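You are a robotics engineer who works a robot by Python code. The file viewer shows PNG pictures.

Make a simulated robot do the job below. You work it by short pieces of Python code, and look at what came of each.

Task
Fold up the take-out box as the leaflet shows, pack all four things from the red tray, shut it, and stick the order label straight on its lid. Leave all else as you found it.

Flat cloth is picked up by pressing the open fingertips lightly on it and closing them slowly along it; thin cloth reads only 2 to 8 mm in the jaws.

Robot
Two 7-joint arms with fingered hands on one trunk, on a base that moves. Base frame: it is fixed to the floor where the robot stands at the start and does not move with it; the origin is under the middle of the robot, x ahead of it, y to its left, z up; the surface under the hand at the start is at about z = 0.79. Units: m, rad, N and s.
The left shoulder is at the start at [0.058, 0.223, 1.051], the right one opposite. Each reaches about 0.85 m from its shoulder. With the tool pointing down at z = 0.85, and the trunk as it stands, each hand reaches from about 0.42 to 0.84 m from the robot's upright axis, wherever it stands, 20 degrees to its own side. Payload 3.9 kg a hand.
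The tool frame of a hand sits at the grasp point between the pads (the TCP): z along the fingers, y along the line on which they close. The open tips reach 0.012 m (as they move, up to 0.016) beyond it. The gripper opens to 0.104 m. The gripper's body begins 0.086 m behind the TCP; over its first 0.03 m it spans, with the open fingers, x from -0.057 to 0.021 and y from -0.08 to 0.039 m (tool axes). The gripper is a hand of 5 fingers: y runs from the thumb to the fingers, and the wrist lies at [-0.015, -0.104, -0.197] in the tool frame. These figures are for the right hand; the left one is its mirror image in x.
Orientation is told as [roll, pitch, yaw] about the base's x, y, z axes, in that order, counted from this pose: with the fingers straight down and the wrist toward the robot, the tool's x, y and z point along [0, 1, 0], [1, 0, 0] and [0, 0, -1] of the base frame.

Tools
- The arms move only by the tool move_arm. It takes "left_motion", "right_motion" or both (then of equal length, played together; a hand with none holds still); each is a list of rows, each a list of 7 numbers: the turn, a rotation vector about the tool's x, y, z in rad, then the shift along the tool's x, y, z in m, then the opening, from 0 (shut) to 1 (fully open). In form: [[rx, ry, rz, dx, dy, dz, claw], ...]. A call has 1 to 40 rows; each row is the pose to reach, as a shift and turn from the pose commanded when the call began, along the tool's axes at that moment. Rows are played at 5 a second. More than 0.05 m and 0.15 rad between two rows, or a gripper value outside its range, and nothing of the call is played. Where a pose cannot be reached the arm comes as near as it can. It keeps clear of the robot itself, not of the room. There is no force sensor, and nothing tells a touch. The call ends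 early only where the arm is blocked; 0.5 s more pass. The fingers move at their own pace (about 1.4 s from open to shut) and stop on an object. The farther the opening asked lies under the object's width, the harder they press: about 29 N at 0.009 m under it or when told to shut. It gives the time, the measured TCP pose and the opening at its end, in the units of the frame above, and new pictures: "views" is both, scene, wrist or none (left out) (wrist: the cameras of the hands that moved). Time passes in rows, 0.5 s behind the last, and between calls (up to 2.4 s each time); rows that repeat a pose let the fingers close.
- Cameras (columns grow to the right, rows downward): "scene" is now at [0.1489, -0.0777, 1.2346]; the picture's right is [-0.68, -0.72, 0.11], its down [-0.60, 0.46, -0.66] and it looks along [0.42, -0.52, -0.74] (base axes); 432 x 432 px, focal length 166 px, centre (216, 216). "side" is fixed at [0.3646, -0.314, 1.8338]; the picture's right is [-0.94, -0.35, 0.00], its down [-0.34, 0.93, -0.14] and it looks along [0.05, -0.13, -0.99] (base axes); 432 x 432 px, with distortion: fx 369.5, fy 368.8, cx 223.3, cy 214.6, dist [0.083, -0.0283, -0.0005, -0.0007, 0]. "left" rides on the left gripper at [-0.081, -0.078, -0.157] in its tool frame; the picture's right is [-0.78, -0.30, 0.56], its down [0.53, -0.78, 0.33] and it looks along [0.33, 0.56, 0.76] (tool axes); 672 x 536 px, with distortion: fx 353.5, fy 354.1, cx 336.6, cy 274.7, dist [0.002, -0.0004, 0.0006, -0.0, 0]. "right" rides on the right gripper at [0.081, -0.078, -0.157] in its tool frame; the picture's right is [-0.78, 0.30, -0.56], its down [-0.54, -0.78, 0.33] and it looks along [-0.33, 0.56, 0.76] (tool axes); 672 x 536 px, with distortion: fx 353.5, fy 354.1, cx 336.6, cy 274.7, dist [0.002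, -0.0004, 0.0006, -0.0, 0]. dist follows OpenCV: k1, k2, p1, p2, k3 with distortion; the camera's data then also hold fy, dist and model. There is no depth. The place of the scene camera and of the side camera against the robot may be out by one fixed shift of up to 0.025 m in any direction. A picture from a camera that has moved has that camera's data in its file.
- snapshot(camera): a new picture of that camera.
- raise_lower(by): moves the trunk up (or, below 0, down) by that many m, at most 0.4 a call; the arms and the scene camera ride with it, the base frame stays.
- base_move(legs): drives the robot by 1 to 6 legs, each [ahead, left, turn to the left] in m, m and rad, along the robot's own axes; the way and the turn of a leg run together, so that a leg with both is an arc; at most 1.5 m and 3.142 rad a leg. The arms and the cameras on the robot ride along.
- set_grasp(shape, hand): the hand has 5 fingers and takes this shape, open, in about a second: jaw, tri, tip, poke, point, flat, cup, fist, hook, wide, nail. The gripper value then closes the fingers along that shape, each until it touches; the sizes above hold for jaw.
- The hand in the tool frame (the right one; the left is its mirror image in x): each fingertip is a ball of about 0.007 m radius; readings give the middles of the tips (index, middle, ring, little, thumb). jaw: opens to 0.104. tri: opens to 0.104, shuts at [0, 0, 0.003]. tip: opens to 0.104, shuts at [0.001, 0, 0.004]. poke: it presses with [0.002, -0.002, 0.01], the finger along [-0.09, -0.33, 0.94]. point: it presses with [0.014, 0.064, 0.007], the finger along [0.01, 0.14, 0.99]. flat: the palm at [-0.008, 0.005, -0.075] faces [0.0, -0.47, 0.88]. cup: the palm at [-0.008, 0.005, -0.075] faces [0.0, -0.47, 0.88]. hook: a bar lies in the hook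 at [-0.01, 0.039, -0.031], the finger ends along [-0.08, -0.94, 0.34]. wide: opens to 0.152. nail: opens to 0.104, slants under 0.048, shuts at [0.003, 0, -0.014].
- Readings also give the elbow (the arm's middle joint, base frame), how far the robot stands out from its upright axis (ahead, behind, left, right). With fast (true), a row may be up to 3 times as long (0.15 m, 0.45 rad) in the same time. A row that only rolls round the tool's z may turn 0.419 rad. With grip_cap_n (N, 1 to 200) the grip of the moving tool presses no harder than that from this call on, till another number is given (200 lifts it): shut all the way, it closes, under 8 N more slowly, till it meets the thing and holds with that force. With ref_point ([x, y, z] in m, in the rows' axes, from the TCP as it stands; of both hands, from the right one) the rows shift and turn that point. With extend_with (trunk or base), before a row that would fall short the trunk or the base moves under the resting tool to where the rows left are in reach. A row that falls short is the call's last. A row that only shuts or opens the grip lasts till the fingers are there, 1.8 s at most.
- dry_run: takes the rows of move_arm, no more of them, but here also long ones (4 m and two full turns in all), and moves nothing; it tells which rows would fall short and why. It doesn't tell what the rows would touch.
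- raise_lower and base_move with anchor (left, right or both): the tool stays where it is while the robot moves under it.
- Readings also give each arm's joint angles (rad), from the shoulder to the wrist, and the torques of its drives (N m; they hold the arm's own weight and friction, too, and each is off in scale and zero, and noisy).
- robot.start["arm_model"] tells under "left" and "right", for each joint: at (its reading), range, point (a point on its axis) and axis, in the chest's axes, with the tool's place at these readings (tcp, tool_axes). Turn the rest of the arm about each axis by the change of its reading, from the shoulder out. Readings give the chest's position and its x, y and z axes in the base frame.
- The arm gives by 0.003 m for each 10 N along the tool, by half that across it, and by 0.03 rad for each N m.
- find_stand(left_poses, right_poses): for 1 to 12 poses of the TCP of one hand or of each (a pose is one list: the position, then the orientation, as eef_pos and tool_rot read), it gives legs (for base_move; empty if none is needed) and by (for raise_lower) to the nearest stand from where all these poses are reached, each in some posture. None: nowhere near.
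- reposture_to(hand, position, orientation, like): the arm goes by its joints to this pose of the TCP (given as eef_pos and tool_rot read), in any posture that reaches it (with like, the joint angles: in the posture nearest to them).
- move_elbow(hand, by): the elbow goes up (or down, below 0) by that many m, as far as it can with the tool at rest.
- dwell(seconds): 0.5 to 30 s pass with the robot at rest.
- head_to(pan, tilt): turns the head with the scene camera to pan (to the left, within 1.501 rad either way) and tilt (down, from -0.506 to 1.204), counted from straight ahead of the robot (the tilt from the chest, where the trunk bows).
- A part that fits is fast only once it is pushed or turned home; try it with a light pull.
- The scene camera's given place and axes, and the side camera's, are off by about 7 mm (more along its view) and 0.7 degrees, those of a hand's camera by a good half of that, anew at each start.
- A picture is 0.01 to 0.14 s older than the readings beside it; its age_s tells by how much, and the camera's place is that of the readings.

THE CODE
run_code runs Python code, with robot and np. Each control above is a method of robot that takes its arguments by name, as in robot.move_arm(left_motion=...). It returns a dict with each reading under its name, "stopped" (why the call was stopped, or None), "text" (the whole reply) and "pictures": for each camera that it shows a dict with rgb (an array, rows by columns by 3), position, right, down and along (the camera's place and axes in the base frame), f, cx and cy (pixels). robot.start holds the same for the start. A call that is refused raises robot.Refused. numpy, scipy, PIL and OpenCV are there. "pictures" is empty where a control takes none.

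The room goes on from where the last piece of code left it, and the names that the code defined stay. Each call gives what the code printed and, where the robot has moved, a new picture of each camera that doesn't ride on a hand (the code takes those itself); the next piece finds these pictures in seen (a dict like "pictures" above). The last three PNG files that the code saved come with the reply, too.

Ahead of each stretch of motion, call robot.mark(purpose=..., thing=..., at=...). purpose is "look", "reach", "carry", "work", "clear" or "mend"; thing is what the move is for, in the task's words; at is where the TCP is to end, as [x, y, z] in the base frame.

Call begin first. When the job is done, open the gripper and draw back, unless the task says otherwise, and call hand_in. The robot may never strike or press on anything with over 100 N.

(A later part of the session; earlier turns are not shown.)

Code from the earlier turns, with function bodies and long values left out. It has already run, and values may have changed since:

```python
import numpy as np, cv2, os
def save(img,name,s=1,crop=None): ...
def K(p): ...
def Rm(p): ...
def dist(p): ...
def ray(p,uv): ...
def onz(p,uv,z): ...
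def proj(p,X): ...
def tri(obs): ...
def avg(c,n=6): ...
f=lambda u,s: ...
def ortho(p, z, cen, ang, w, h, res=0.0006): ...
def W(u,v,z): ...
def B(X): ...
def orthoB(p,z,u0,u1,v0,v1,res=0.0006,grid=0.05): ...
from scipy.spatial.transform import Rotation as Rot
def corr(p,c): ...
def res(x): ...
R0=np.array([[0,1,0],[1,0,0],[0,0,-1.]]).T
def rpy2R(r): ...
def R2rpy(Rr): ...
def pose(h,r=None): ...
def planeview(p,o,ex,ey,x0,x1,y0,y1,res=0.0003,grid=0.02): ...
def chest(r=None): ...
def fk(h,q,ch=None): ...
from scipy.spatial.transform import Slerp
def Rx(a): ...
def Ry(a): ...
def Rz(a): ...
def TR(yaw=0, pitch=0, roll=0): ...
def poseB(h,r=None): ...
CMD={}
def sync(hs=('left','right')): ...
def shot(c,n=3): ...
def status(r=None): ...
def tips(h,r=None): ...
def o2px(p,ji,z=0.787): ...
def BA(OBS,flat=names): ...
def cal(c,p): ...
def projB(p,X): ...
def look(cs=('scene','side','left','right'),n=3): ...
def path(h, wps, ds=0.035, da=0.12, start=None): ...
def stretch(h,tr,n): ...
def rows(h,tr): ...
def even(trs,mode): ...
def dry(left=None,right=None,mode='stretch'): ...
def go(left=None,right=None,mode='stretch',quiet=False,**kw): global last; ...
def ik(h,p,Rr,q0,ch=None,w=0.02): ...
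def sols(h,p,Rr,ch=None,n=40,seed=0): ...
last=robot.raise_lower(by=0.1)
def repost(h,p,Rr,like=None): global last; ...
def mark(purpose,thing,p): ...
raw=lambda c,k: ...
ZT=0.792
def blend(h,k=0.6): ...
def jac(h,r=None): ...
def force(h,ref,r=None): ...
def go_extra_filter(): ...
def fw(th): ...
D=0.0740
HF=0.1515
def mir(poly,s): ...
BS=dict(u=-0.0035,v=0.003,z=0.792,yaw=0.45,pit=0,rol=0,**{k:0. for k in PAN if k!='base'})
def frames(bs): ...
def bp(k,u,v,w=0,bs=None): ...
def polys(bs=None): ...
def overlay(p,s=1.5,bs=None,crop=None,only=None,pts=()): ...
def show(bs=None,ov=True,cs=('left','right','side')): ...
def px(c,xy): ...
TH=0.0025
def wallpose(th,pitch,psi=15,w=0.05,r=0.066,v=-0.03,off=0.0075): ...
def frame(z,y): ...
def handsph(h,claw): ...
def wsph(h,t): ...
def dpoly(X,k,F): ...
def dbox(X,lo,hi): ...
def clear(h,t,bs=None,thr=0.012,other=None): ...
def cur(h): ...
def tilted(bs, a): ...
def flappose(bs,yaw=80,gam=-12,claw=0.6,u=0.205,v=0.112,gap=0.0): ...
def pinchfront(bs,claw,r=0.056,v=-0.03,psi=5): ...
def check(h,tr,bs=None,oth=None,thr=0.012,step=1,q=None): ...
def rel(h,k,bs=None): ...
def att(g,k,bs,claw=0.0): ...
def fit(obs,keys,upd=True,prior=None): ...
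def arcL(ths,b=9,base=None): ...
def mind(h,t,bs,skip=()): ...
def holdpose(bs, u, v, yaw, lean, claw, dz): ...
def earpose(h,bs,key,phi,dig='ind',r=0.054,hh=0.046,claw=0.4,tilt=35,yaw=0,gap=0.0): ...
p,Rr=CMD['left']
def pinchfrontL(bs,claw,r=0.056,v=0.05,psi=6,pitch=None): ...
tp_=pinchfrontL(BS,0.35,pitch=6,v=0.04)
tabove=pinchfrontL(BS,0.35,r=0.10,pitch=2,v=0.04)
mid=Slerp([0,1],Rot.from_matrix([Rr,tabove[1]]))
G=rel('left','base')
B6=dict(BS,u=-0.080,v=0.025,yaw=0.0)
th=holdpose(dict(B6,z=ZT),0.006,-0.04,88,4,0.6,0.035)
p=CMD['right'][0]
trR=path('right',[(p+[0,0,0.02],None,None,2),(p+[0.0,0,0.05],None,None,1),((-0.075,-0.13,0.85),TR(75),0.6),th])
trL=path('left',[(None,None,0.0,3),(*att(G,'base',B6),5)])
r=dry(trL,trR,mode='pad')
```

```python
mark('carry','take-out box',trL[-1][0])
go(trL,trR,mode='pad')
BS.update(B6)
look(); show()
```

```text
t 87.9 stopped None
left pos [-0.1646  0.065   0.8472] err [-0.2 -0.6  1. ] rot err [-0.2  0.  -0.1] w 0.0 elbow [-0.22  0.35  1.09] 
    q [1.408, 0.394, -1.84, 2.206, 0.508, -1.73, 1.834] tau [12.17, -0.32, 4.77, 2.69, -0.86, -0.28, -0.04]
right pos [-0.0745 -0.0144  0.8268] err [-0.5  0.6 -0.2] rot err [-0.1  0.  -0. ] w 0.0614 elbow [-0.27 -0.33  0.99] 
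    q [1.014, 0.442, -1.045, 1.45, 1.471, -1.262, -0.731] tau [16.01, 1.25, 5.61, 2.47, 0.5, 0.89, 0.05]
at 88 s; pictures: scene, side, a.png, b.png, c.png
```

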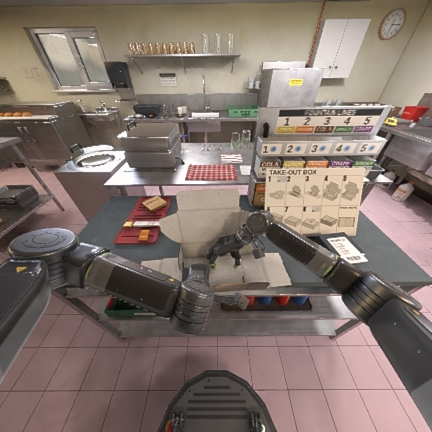

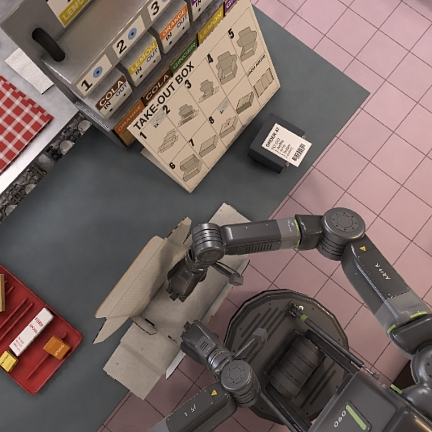

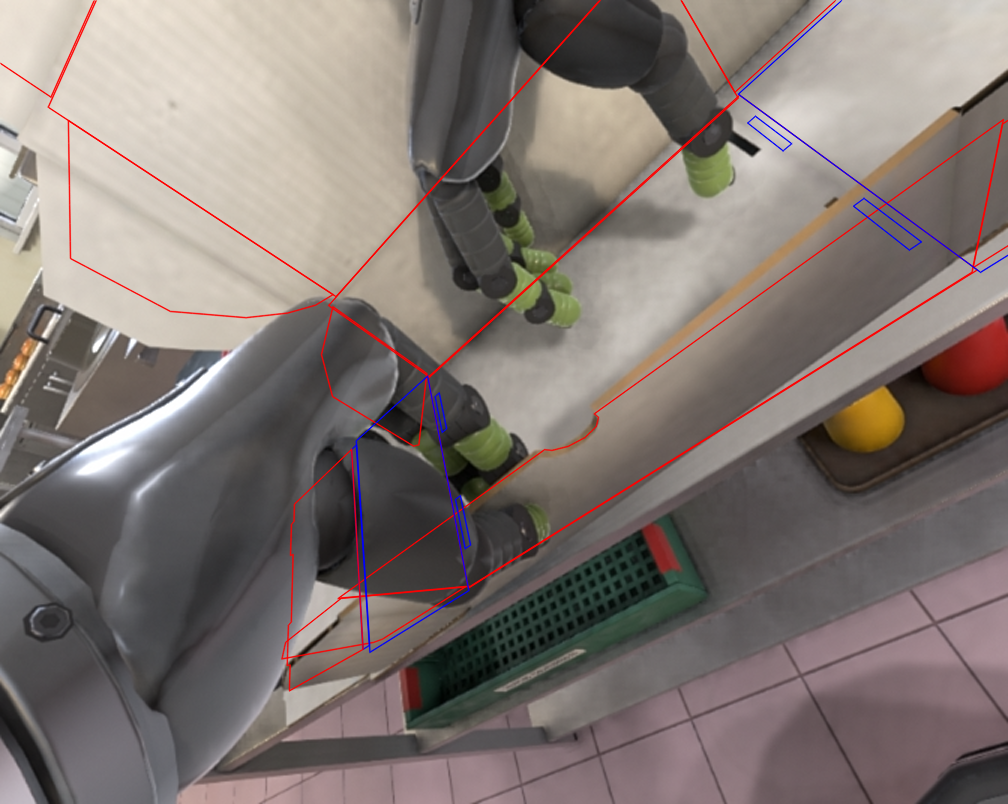

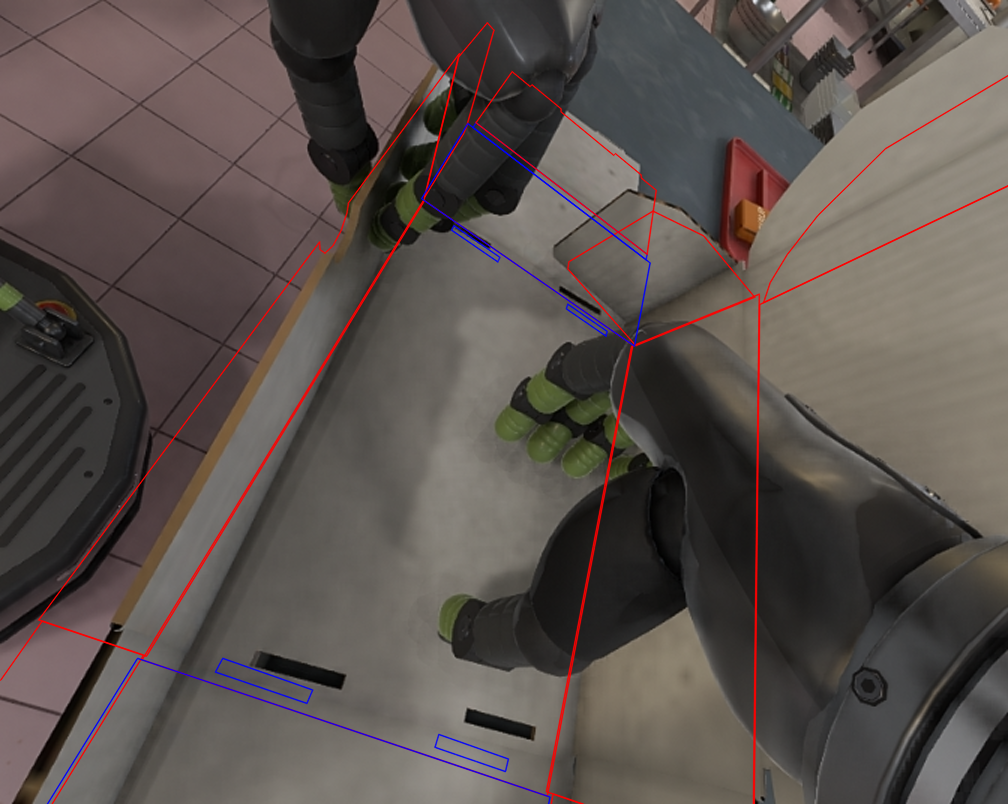

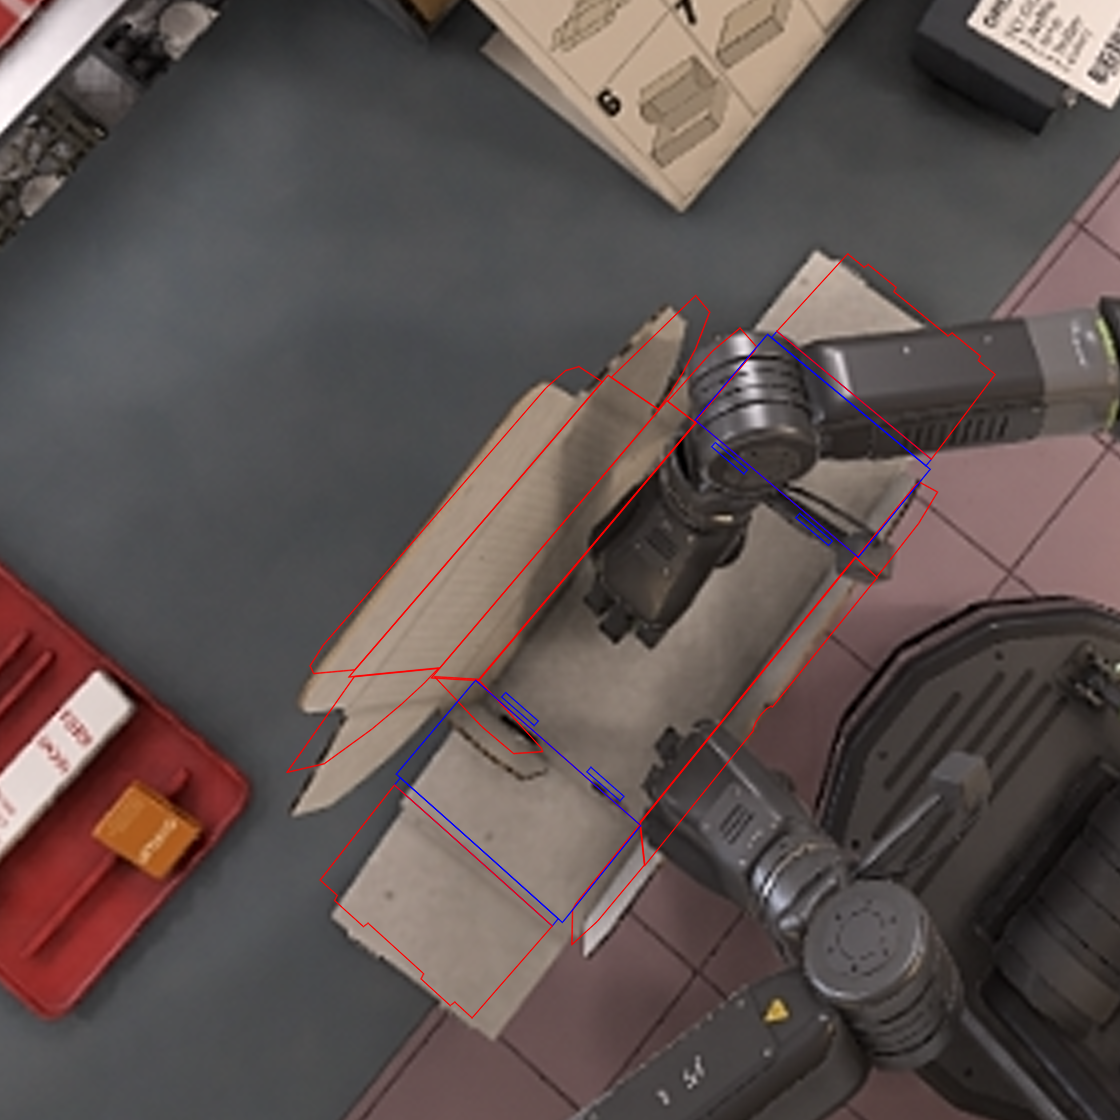

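```python
fit([('right','base',0.039,-0.1115,(500,724)),('right','base',-0.039,-0.1115,(299,669)),('right','base',0.039,0.1115,(580,300)),('right','beL',0.1343,0.1843,(631,190)),('right','front',-HF,-0.1153,(121,626)),
('side','flR',0.265,-0.1755,(669,306)),('side','flL',0.265,0.1755,(292,816)),('side','inL',-0.0684,0.2785,(497,1040)),('side','inL',0.0684,0.2785,(331,915)),('side','feL',-0.1343,0.1843,(586,957)),('side','inR',0.0684,-0.2785,(816,250)),('side','beL',0.1343,0.1843,(529,779)),
('left','flL',0.265,0.1755,(40,286)),('left','front',-HF,-0.1153,(951,109))],['u','v','yaw','front','back','lid','beL'])
G=rel('left','base')
B6=dict(BS,u=-0.083,v=0.027,yaw=-0.5)
th=holdpose(dict(B6,z=ZT),0.008,-0.04,88,4,0.6,0.0065)
ref=last
trL=path('left',[(*att(G,'base',B6),3)])
trR=path('right',[(th[0]+[0,0,0.018],th[1],0.6,4),(*th,4)])
mark('reach','base of the take-out box',th[0])
go(trL,trR,mode='pad'); print(force('right',ref))
BS.update(B6)
look(); show()
```

```text
{'u': -0.0793, 'v': 0.0334, 'yaw': 3.9, 'front': 80.1, 'back': 81.3, 'lid': 1.1, 'beL': 87.4} res [-0.3  0.5  0.   0.4  0.6  0.6 -0.7  0.3 -2.8  0.4 -0.3  0.1 -0.9 -0.8
 -2.1 -0.  -1.  -0.5 -1.4  0.2 -0.4  0.2 -2.3 -0.8  5.3  5.8 -3.2 -1.4]
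t 90.0 stopped None
left pos [-0.1663  0.0653  0.8466] err [-0.9 -0.2  0.4] rot err [-0.1 -0.   0.1] w 0.0 elbow [-0.23  0.36  1.09] 
    q [1.421, 0.421, -1.855, 2.224, 0.489, -1.669, 1.78] tau [12.51, -0.45, 5.18, 2.53, -0.76, -0.16, -0.11]
right pos [-0.0764 -0.0105  0.8043] err [-1.   2.6  5.8] rot err [ 0.5 -0.4  0. ] w 0.0614 elbow [-0.27 -0.32  0.98] 
    q [0.976, 0.431, -1.051, 1.421, 1.452, -1.216, -0.766] tau [11.33, 3.24, 2.53, 0.99, -0.63, 0.18, -0.04]
[-0.  -1.2 -9.4]
at 90 s; pictures: scene, side, a.png, b.png, c.png
```

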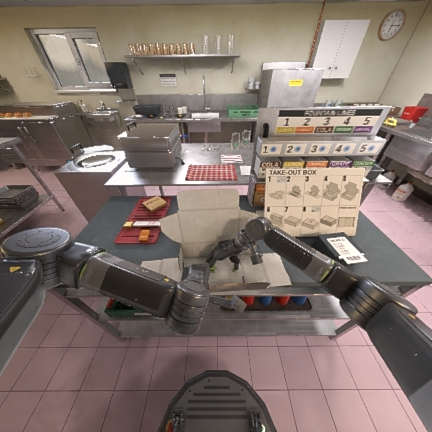

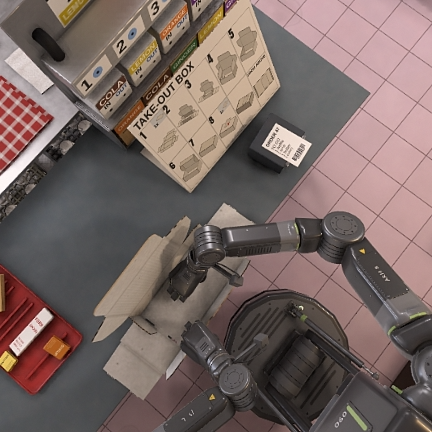

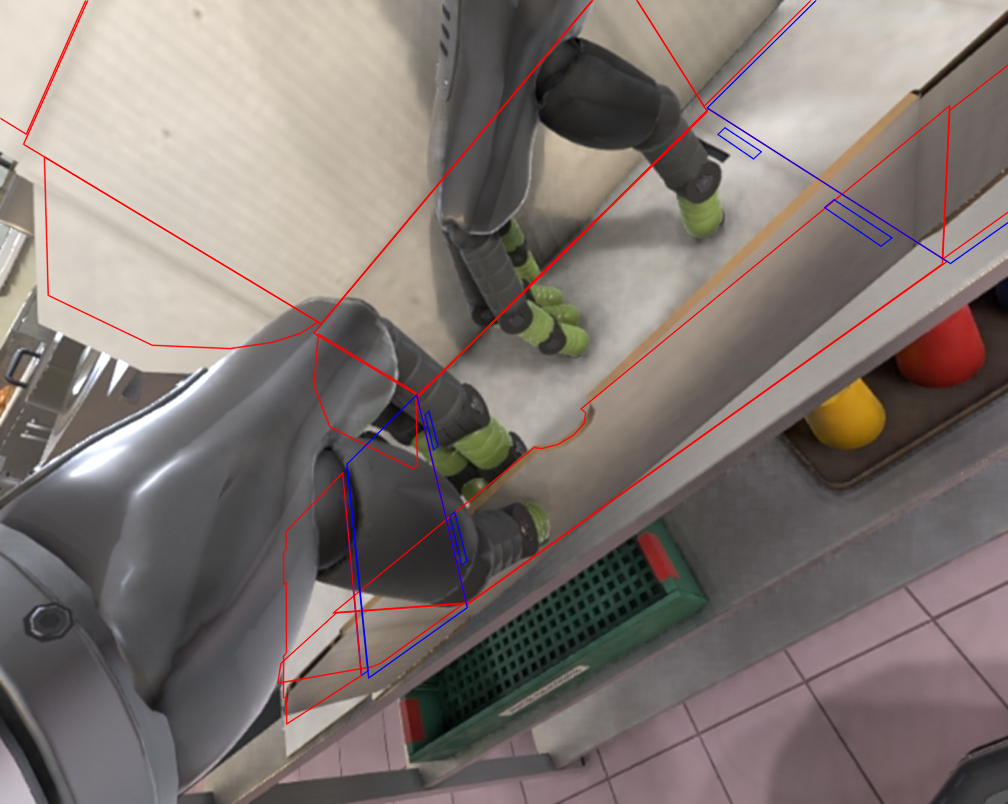

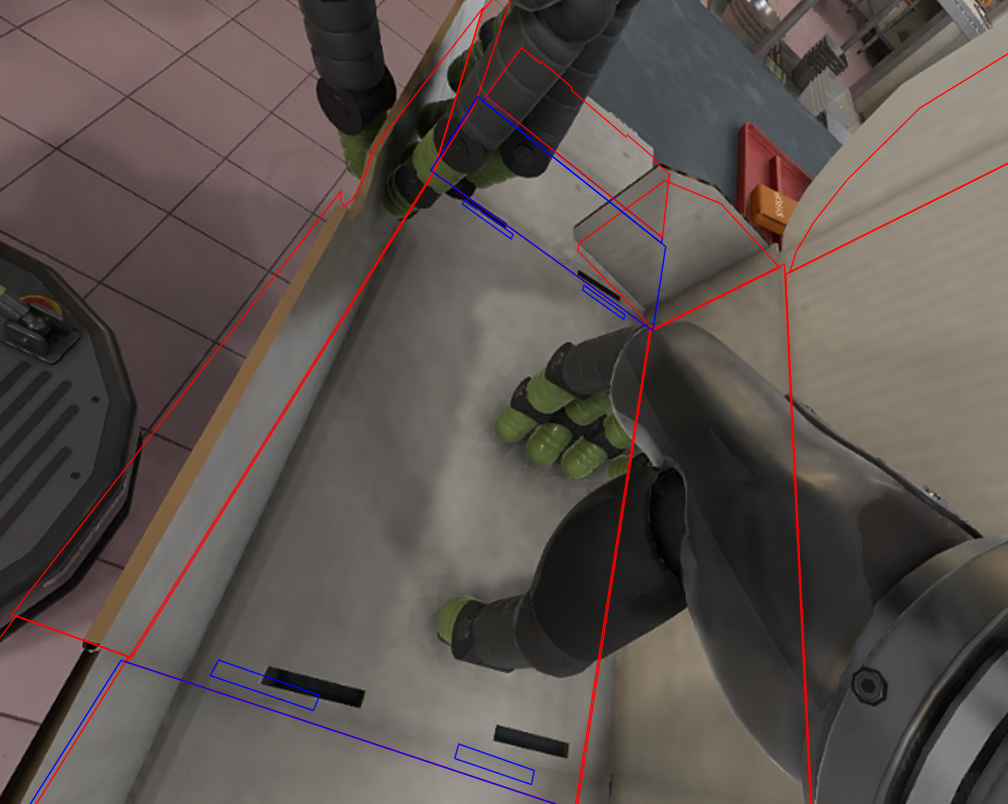

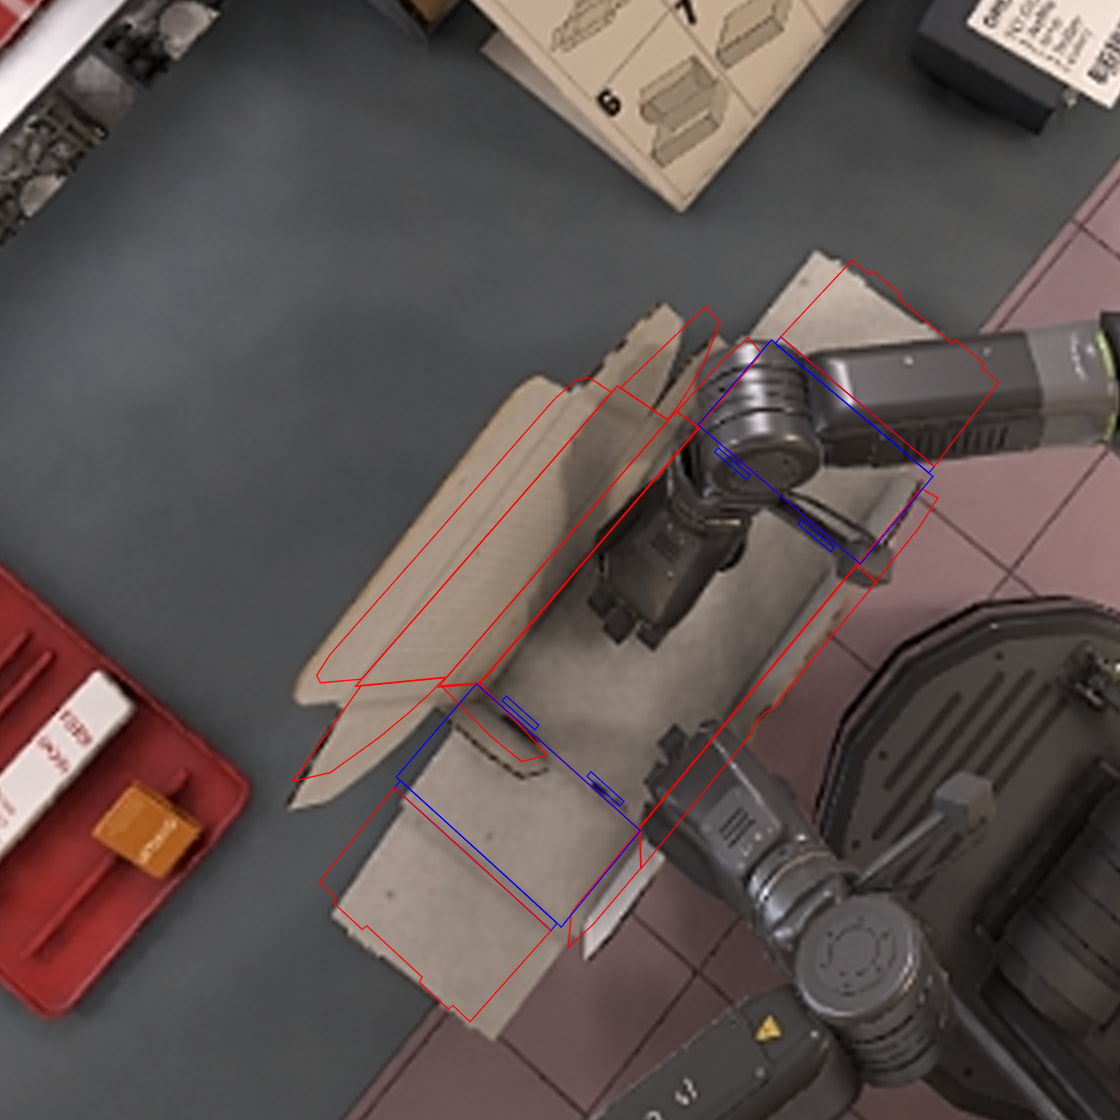

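```python
BS.update(u=-0.0795,v=0.0333,yaw=3.9,front=77,back=80,lid=1,beL=86)
def wallposeL(th,pitch,psi,w=0.035,r=0.066,v=0.045,off=0.0075):
    bs=dict(BS,front=th); tip=bp('front',-D-r,v,-TH-off,bs)
    Rr=Rz(BS['yaw'])@Ry(-pitch)@Rx(psi)@R0
    return (tip-Rr@np.array([0,-(w/2+0.008),0.003]),Rr,w/0.104)
ths=[80,90,100,110,118,125,131,135]
wp=[wallposeL(t,np.interp(t,[78,135],[4,-10]),np.interp(t,[78,120],[4,-10]),w=0.03,v=np.interp(t,[80,110],[0.036,0.042])) for t in ths]
check('left',wp,[dict(BS,front=t) for t in ths],oth=cur('right'),thr=0.014)
print(clear('right',cur('right'),dict(BS,front=135),0.02))
r=dry(path('left',[(*t,1) for t in wp]))
```

```text
0 [-0.154  0.064  0.86 ]  front:thT 0,th2 6
  1 [-0.143  0.067  0.861]  front:thT 0,th2 7
  2 [-0.131  0.07   0.861]  front:thT 1,th2 9
  3 [-0.119  0.073  0.859]  front:thT 0,th2 11
  4 [-0.111  0.074  0.855]  front:thT 0,th2 12
  5 [-0.103  0.074  0.851]  front:thT 1,th2 14
  6 [-0.097  0.075  0.847]  front:thT 1
  7 [-0.093  0.075  0.844]  front:thT 0
  q end [ 1.39  0.59 -1.64  1.93  0.85 -1.26  1.6 ]
base:midT -6,indT -4,thT -4,ringT -3; front:th1 4,th2 5,ind1 13,ind2 19; table:midT -3,indT -1,thT -1,ringT 0
9 rows: every row is in reach
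left fingertips at the last pose, as now bent (base frame): [[0.432, -0.155, 0.841], [0.435, -0.139, 0.84], [0.436, -0.12, 0.841], [0.444, -0.105, 0.849], [0.42, -0.146, 0.844]]
at 90 s; pictures: scene, side
```

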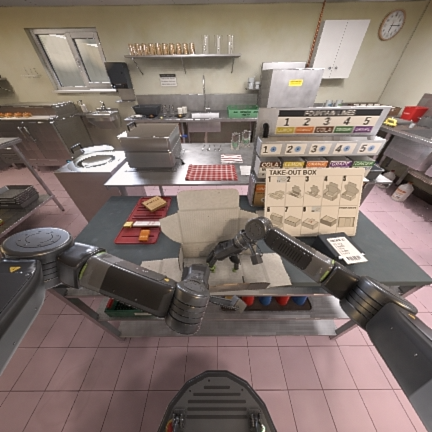

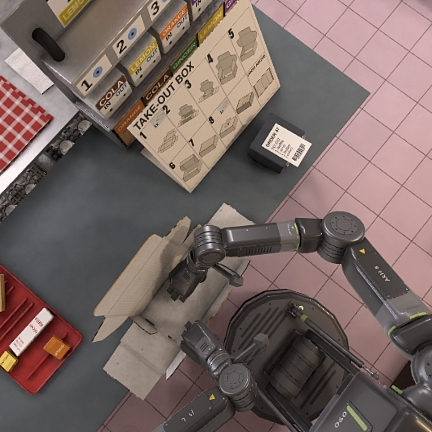

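```python
ths=[80,90,100,110,118,125,130,134]
wp=[wallposeL(t,np.interp(t,[78,135],[4,-10]),np.interp(t,[78,120],[4,-10]),w=0.03,v=np.interp(t,[80,110],[0.036,0.042])) for t in ths]
trL=path('left',[(*wp[0],2)]+[(*t,1) for t in wp[1:]])
trR=path('right',[(CMD['right'][0]+[0,0,-0.002],None,None,1)])
mark('work','front wall of the take-out box',trL[-1][0])
go(trL,trR,mode='pad',grip_cap_n=200); print(force('right',ref))
BS.update(front=134)
look(); show()
```

```text
t 92.4 stopped None
left pos [-0.0967  0.0741  0.8469] err [-2.5 -0.8  1.8] rot err [-0.4  0.  -0.1] w 0.0315 elbow [-0.25  0.41  1.09] 
    q [1.398, 0.595, -1.648, 1.943, 0.848, -1.258, 1.614] tau [14.64, 0.8, 6.65, 0.81, -1.45, -0.02, -0.13]
right pos [-0.075  -0.0112  0.8048] err [0.4 1.9 8.3] rot err [ 0.6 -0.6 -0.1] w 0.0616 elbow [-0.27 -0.33  0.98] 
    q [0.974, 0.433, -1.047, 1.422, 1.452, -1.213, -0.768] tau [10.13, 0.28, 0.86, 0.6, -0.55, -0.09, 0.06]
[ -1.5   1.1 -13.3]
at 92 s; pictures: scene, side, a.png, b.png, c.png
```

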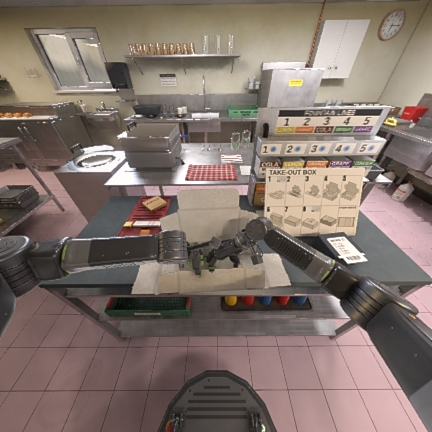

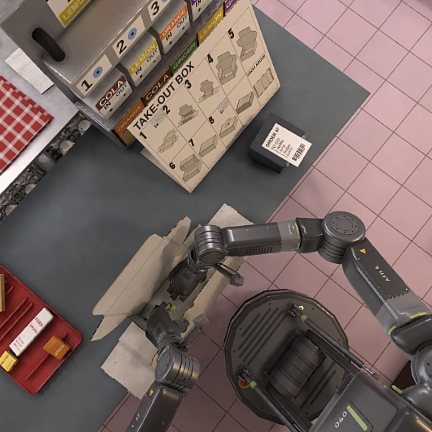

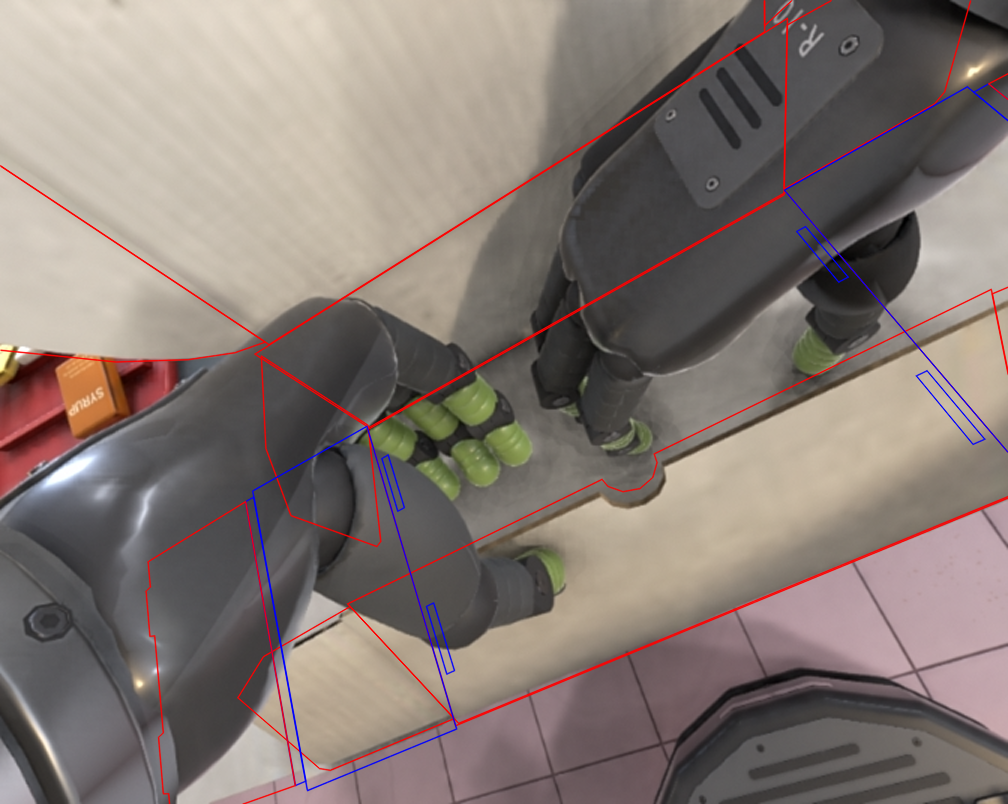

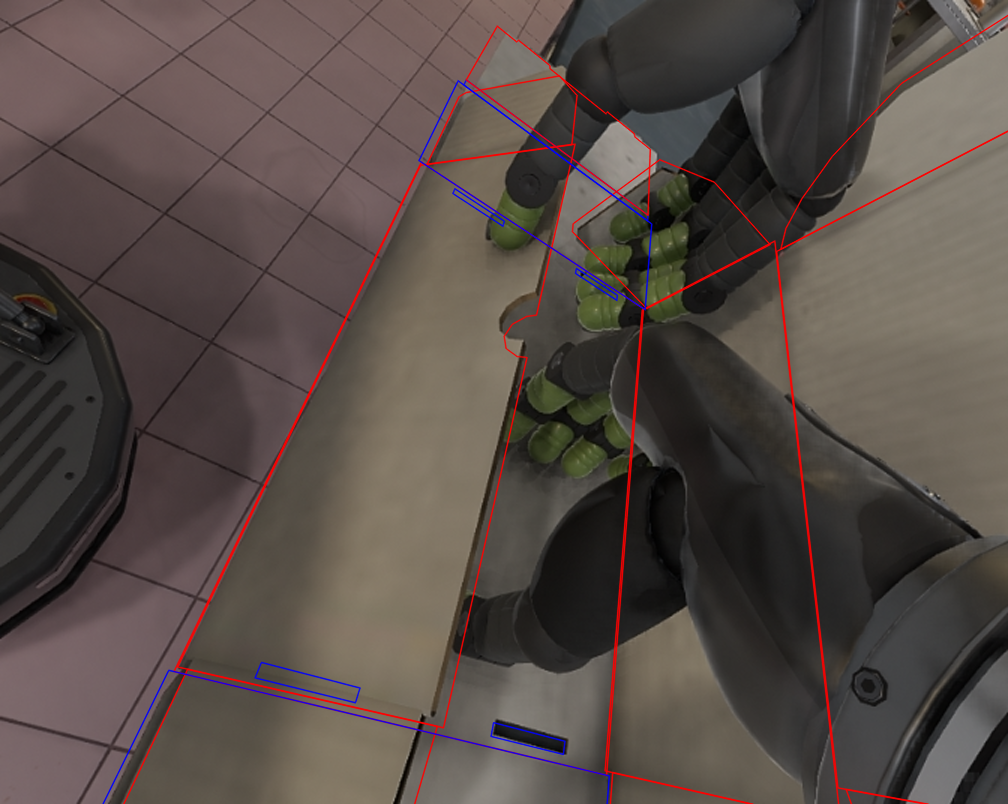

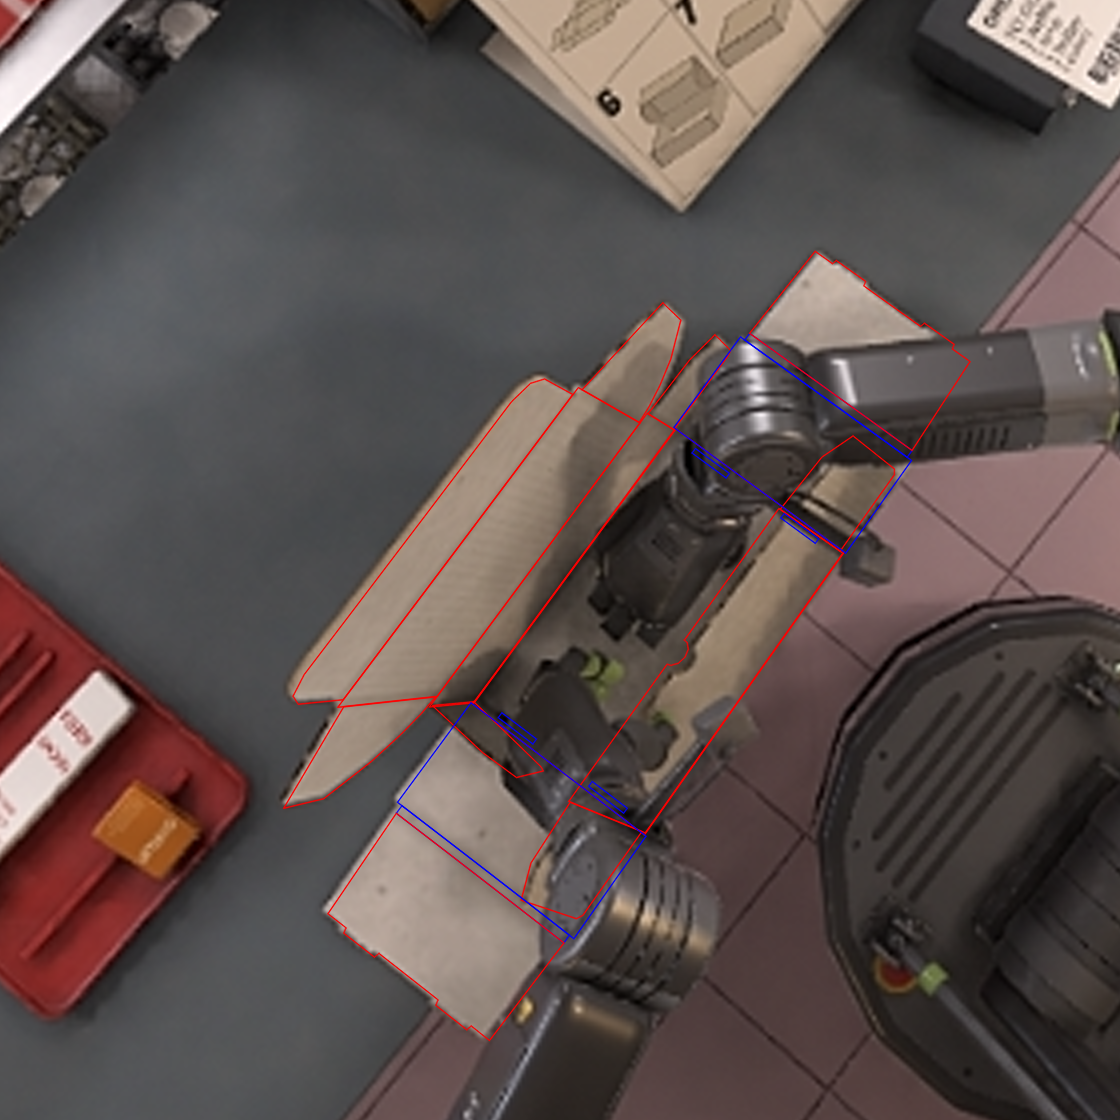

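```python
BS.update(front=87,u=-0.0797,v=0.0335,yaw=3.8)
back_=[wallposeL(t,np.interp(t,[78,135],[2,-10]),-10,w=0.032,v=0.045) for t in (120,105,90,78)]
trA=path('left',[(*t,1) for t in back_])
def fe(phi,gap=0.0,fr=None,h='left',key='feL'):
    return earpose(h,dict(BS,front=fr or np.interp(phi,[0,40,70,110],[87,91,90,85])),key,phi,claw=0.62,hh=0.047,r=np.interp(phi,[0,50],[0.06,0.054]),gap=gap)
te=fe(0,gap=0.016)
p,Rr,_=trA[-1]; mid=Slerp([0,1],Rot.from_matrix([Rr,te[1]]))
trB=path('left',[(p+[0,0.02,0.035],mid(0.15).as_matrix(),0.35),(p+[-0.035,0.09,0.045],mid(0.6).as_matrix(),0.5),(te[0]+[0,0,0.025],te[1],0.62),te],start=trA[-1])
check('left',trB,oth=cur('right'))
phis=[0,14,28,42,56,70,84,98,110,120,127]
check('left',[fe(p_) for p_ in phis],[dict(BS,feL=p_) for p_ in phis],oth=cur('right'),thr=0.008)
r=dry(trA+trB+path('left',[(*fe(p_),1) for p_ in phis],start=trB[-1]))
```

```text
0 [-0.156  0.084  0.876]  front:thT 11
  5 [-0.205  0.178  0.889]  feL:ringT 3,midT 7
  6 [-0.219  0.191  0.874]  feL:ringT 4,midT 5,ring2 7,indT 9
  8 [-0.233  0.205  0.835]  feL:ind2 9,indT 9
  q end [-0.01  1.42 -0.79  2.25 -0.91 -0.15  3.  ]
  0 [-0.217  0.206  0.836]  feL:ind2 -6,indT -6,midT 0,mid2 3
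  1 [-0.201  0.206  0.836]  feL:ind2 -5,indT -5,midT 1,mid2 3
  2 [-0.186  0.202  0.836]  feL:ind2 -3,indT -3,midT 3,mid2 5
  3 [-0.173  0.196  0.836]  feL:indT -2,ind2 0,midT 5,mid2 8
  4 [-0.163  0.187  0.836]  feL:indT -1,ind2 3,midT 7
  5 [-0.155  0.177  0.836]  feL:indT 0,ind2 7
  6 [-0.151  0.165  0.838]  feL:indT 0
  7 [-0.149  0.152  0.839]  feL:indT 0
  8 [-0.15   0.14   0.841]  feL:indT 0
  9 [-0.152  0.131  0.84 ]  feL:indT 0,midT 7
  10 [-0.155  0.125  0.84 ]  feL:indT -1,midT 7
  q end [ 0.29  1.02 -0.82  2.14  0.5  -0.4   1.55]
24 rows: every row is in reach
left fingertips at the last pose, as now bent (base frame): [[0.407, -0.092, 0.844], [0.41, -0.083, 0.83], [0.414, -0.072, 0.817], [0.421, -0.053, 0.813], [0.363, -0.076, 0.839]]
at 92 s; pictures: scene, side
```

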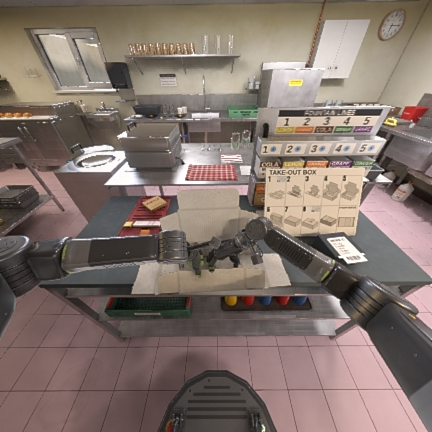

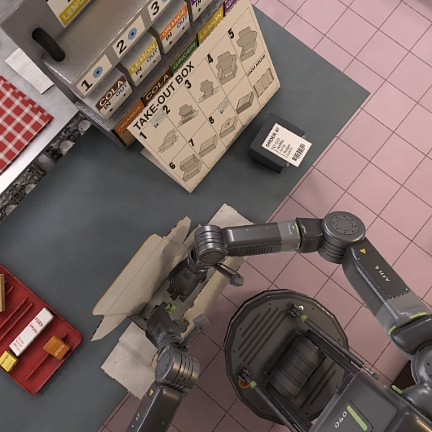

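```python
trB=path('left',[(p+[0,0.02,0.038],mid(0.15).as_matrix(),0.35),(p+[-0.04,0.085,0.052],mid(0.6).as_matrix(),0.5),(te[0]+[-0.003,0,0.032],te[1],0.62),te],start=trA[-1])
mark('reach','front left ear of the take-out box',te[0])
go(trA+trB)
look(); show()
```

```text
t 97.8 stopped None
left pos [-0.2338  0.2045  0.835 ] err [-1.2 -0.1  0.3] rot err [-0.2 -0.1  0.2] w 0.0633 elbow [-0.55  0.56  1.06] 
    q [-0.419, 1.285, -0.304, 2.25, 0.363, -0.094, 1.653] tau [3.22, 7.95, 4.3, 4.69, -0.24, 0.78, -0.22]
right pos [-0.0732 -0.0099  0.8051] err [2.2 3.2 8.6] rot err [ 1.  -0.9 -0.4] w 0.0621 elbow [-0.28 -0.33  0.98] 
    q [0.97, 0.435, -1.045, 1.424, 1.45, -1.206, -0.768] tau [8.9, 0.35, 0.9, 0.62, -0.2, -0.6, -0.04]
at 98 s; pictures: scene, side, a.png, b.png, c.png
```

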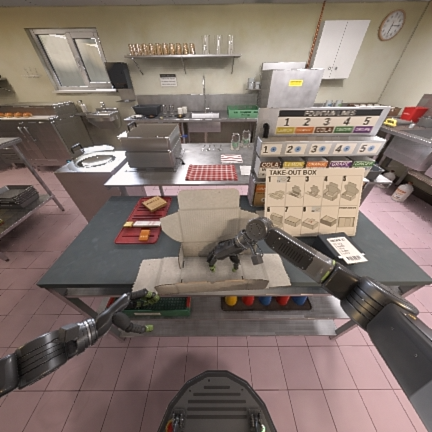

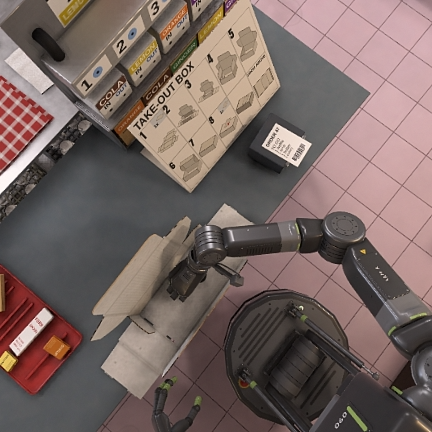

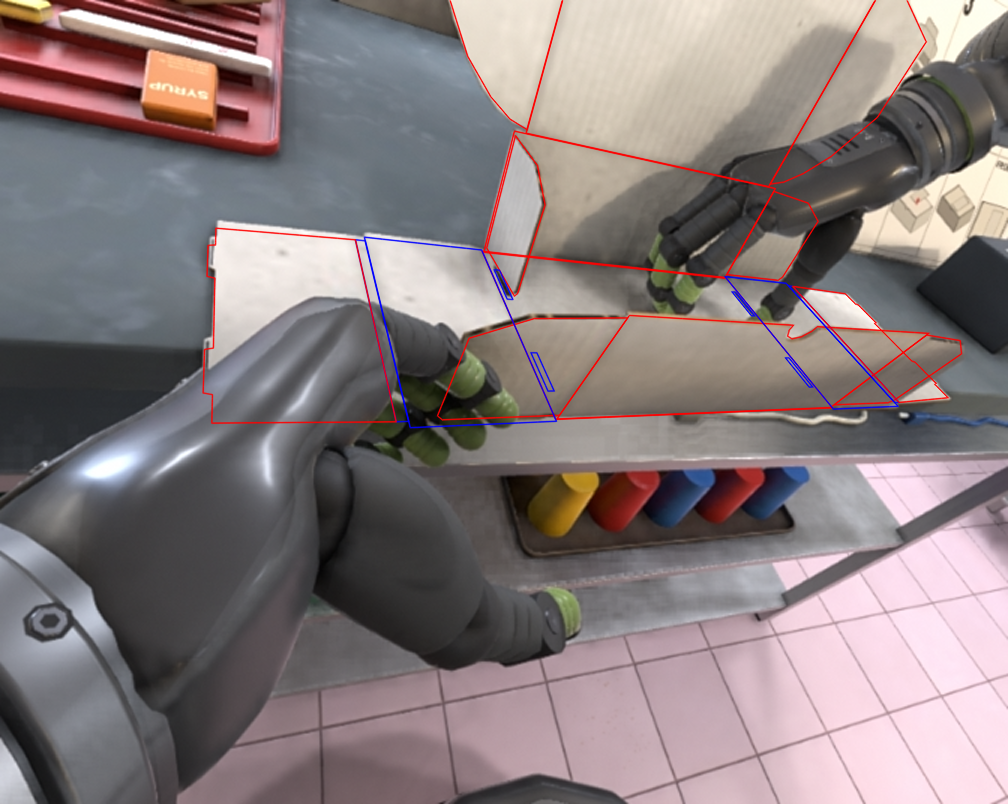

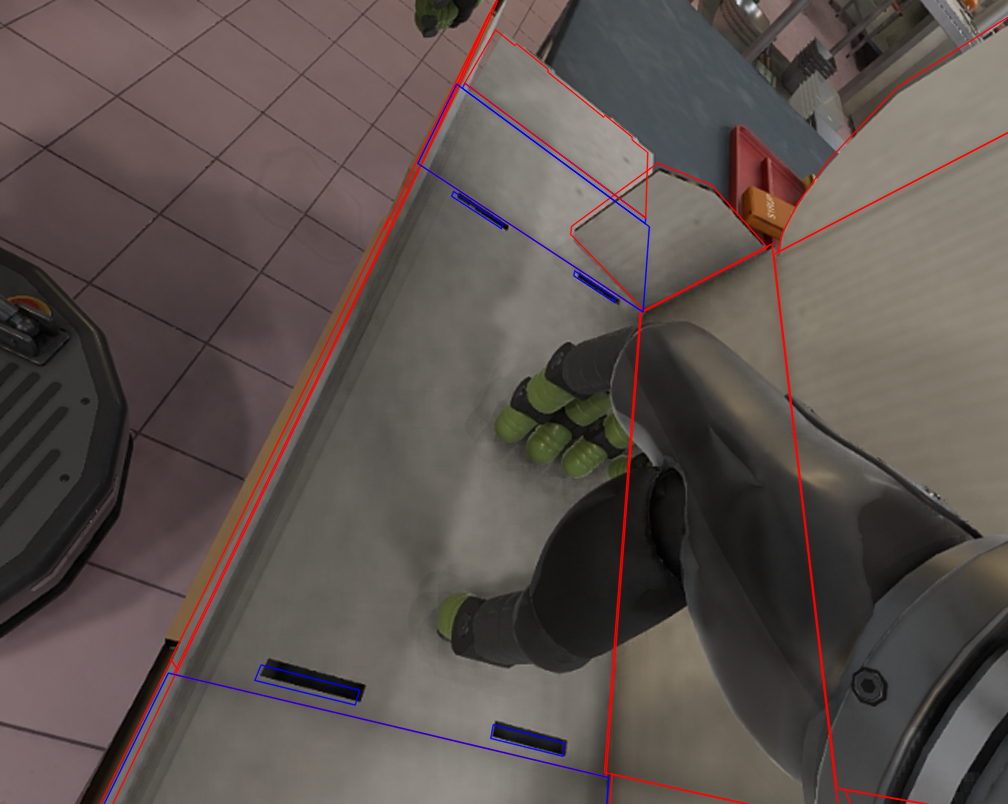

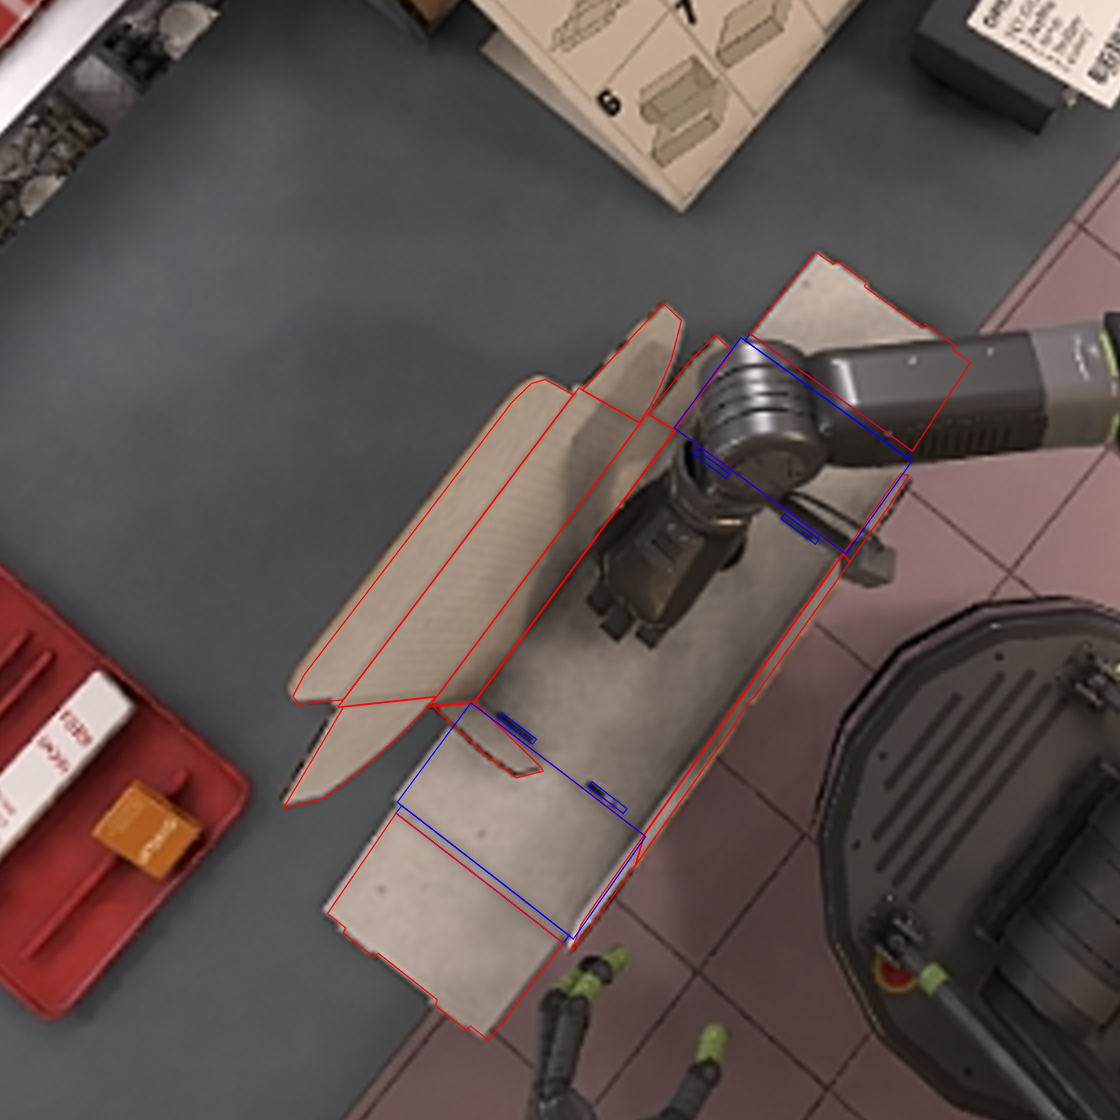

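```python
phis=[0,14,28,42,56,70,84,98,110,120,127]
trL=path('left',[(*fe(p_,gap=np.interp(p_,[0,50],[0.005,0])),1) for p_ in phis])
mark('work','front left ear of the take-out box',trL[-1][0])
go(trL)
BS.update(feL=127,front=85)
look(); show()
B7=dict(BS,feL=85,front=86)
p,Rr=CMD['left']
thL=holdpose(B7,0.008,0.045,-90,-4,0.55,0.035)
mid=Slerp([0,1],Rot.from_matrix([Rr,thL[1]]))
trL=path('left',[(p+[-0.002,0.028,0.005],None,None,1),(p+[0.005,0.04,0.055],mid(0.25).as_matrix(),0.58),(thL[0]+[-0.005,0.045,0.068],mid(0.8).as_matrix(),0.55),(thL[0]+[0,0.0,0.05],thL[1],0.55),thL])
p,Rr=CMD['right']
teR=earpose('right',B7,'beR',0,gap=0.010,claw=0.45,hh=0.048)
mid=Slerp([0,1],Rot.from_matrix([Rr,teR[1]]))
trR=path('right',[(p+[0,0,0.02],None,None,2),(p+[0.005,-0.1,0.045],mid(0.15).as_matrix(),0.55),(teR[0]+[-0.03,-0.06,0.012],mid(0.65).as_matrix(),0.45),(teR[0]+[0,-0.04,0.012],teR[1],0.45),teR])
trs,n=even({'left':trL,'right':trR},'stretch'); trL,trR=trs['left'],trs['right']
check('left',trL,B7,oth=trR); check('right',trR,B7); r=dry(trL,trR)
```

```text
t 101.1 stopped None
left pos [-0.1551  0.1241  0.8406] err [-0.6 -0.5  0.4] rot err [-0.2 -0.2  0.3] w 0.0649 elbow [-0.46  0.52  0.99] 
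    q [0.319, 1.037, -0.86, 2.15, 0.438, -0.394, 1.627] tau [6.08, 5.73, 4.64, 5.83, -0.46, 0.76, -0.17]
right pos [-0.0732 -0.0099  0.8049] err [2.2 3.2 8.4] rot err [ 0.9 -0.7 -0.5] w 0.0628 elbow [-0.28 -0.32  0.98] 
    q [0.972, 0.433, -1.047, 1.422, 1.45, -1.21, -0.766] tau [9.09, 1.17, 0.88, 1.03, -0.3, -0.3, -0.04]
  0 [-0.157  0.153  0.845]  feL:indT -6,ind2 -1,midT -1,mid2 9
  1 [-0.155  0.156  0.858]  feL:indT -6,midT -1,ind2 1,mid2 7
  2 [-0.153  0.159  0.87 ]  feL:midT -2,indT 2,mid2 9,ringT 11
  3 [-0.151  0.162  0.883]  feL:midT 6,ringT 12
  q end [ 1.19  0.57 -1.34  1.47  1.69 -1.07 -0.75]
  0 [-0.075 -0.013  0.806]  base:midT 2,indT 4,thT 4,ringT 5; table:midT 5,indT 7,thT 7,ringT 8
  5 [-0.064 -0.125  0.842]  beR:lit2 11,litT 12
  6 [-0.058 -0.137  0.842]  beR:lit2 3,litT 4,lit1 7
  7 [-0.052 -0.149  0.843]  beR:lit2 -2,litT -2,ring2 10,lit1 11
  8 [-0.046 -0.161  0.843]  beR:ring2 6,ringT 6,lit2 8,litT 8
  17 [ 0.003 -0.156  0.839]  beR:indT 9
  18 [ 0.003 -0.136  0.833]  beR:indT 10; table:litT 9
  q end [ 0.66  0.77 -0.78  1.44  1.74 -0.6   0.25]
19 rows: every row is in reach
left fingertips at the last pose, as now bent (base frame): [[0.432, -0.186, 0.825], [0.448, -0.19, 0.824], [0.464, -0.195, 0.826], [0.478, -0.2, 0.838], [0.459, -0.111, 0.825]]
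right fingertips at the last pose, as now bent (base frame): [[0.49, -0.382, 0.836], [0.487, -0.391, 0.822], [0.485, -0.404, 0.811], [0.48, -0.422, 0.805], [0.414, -0.365, 0.831]]
at 101 s; pictures: scene, side, a.png, b.png, c.png
```

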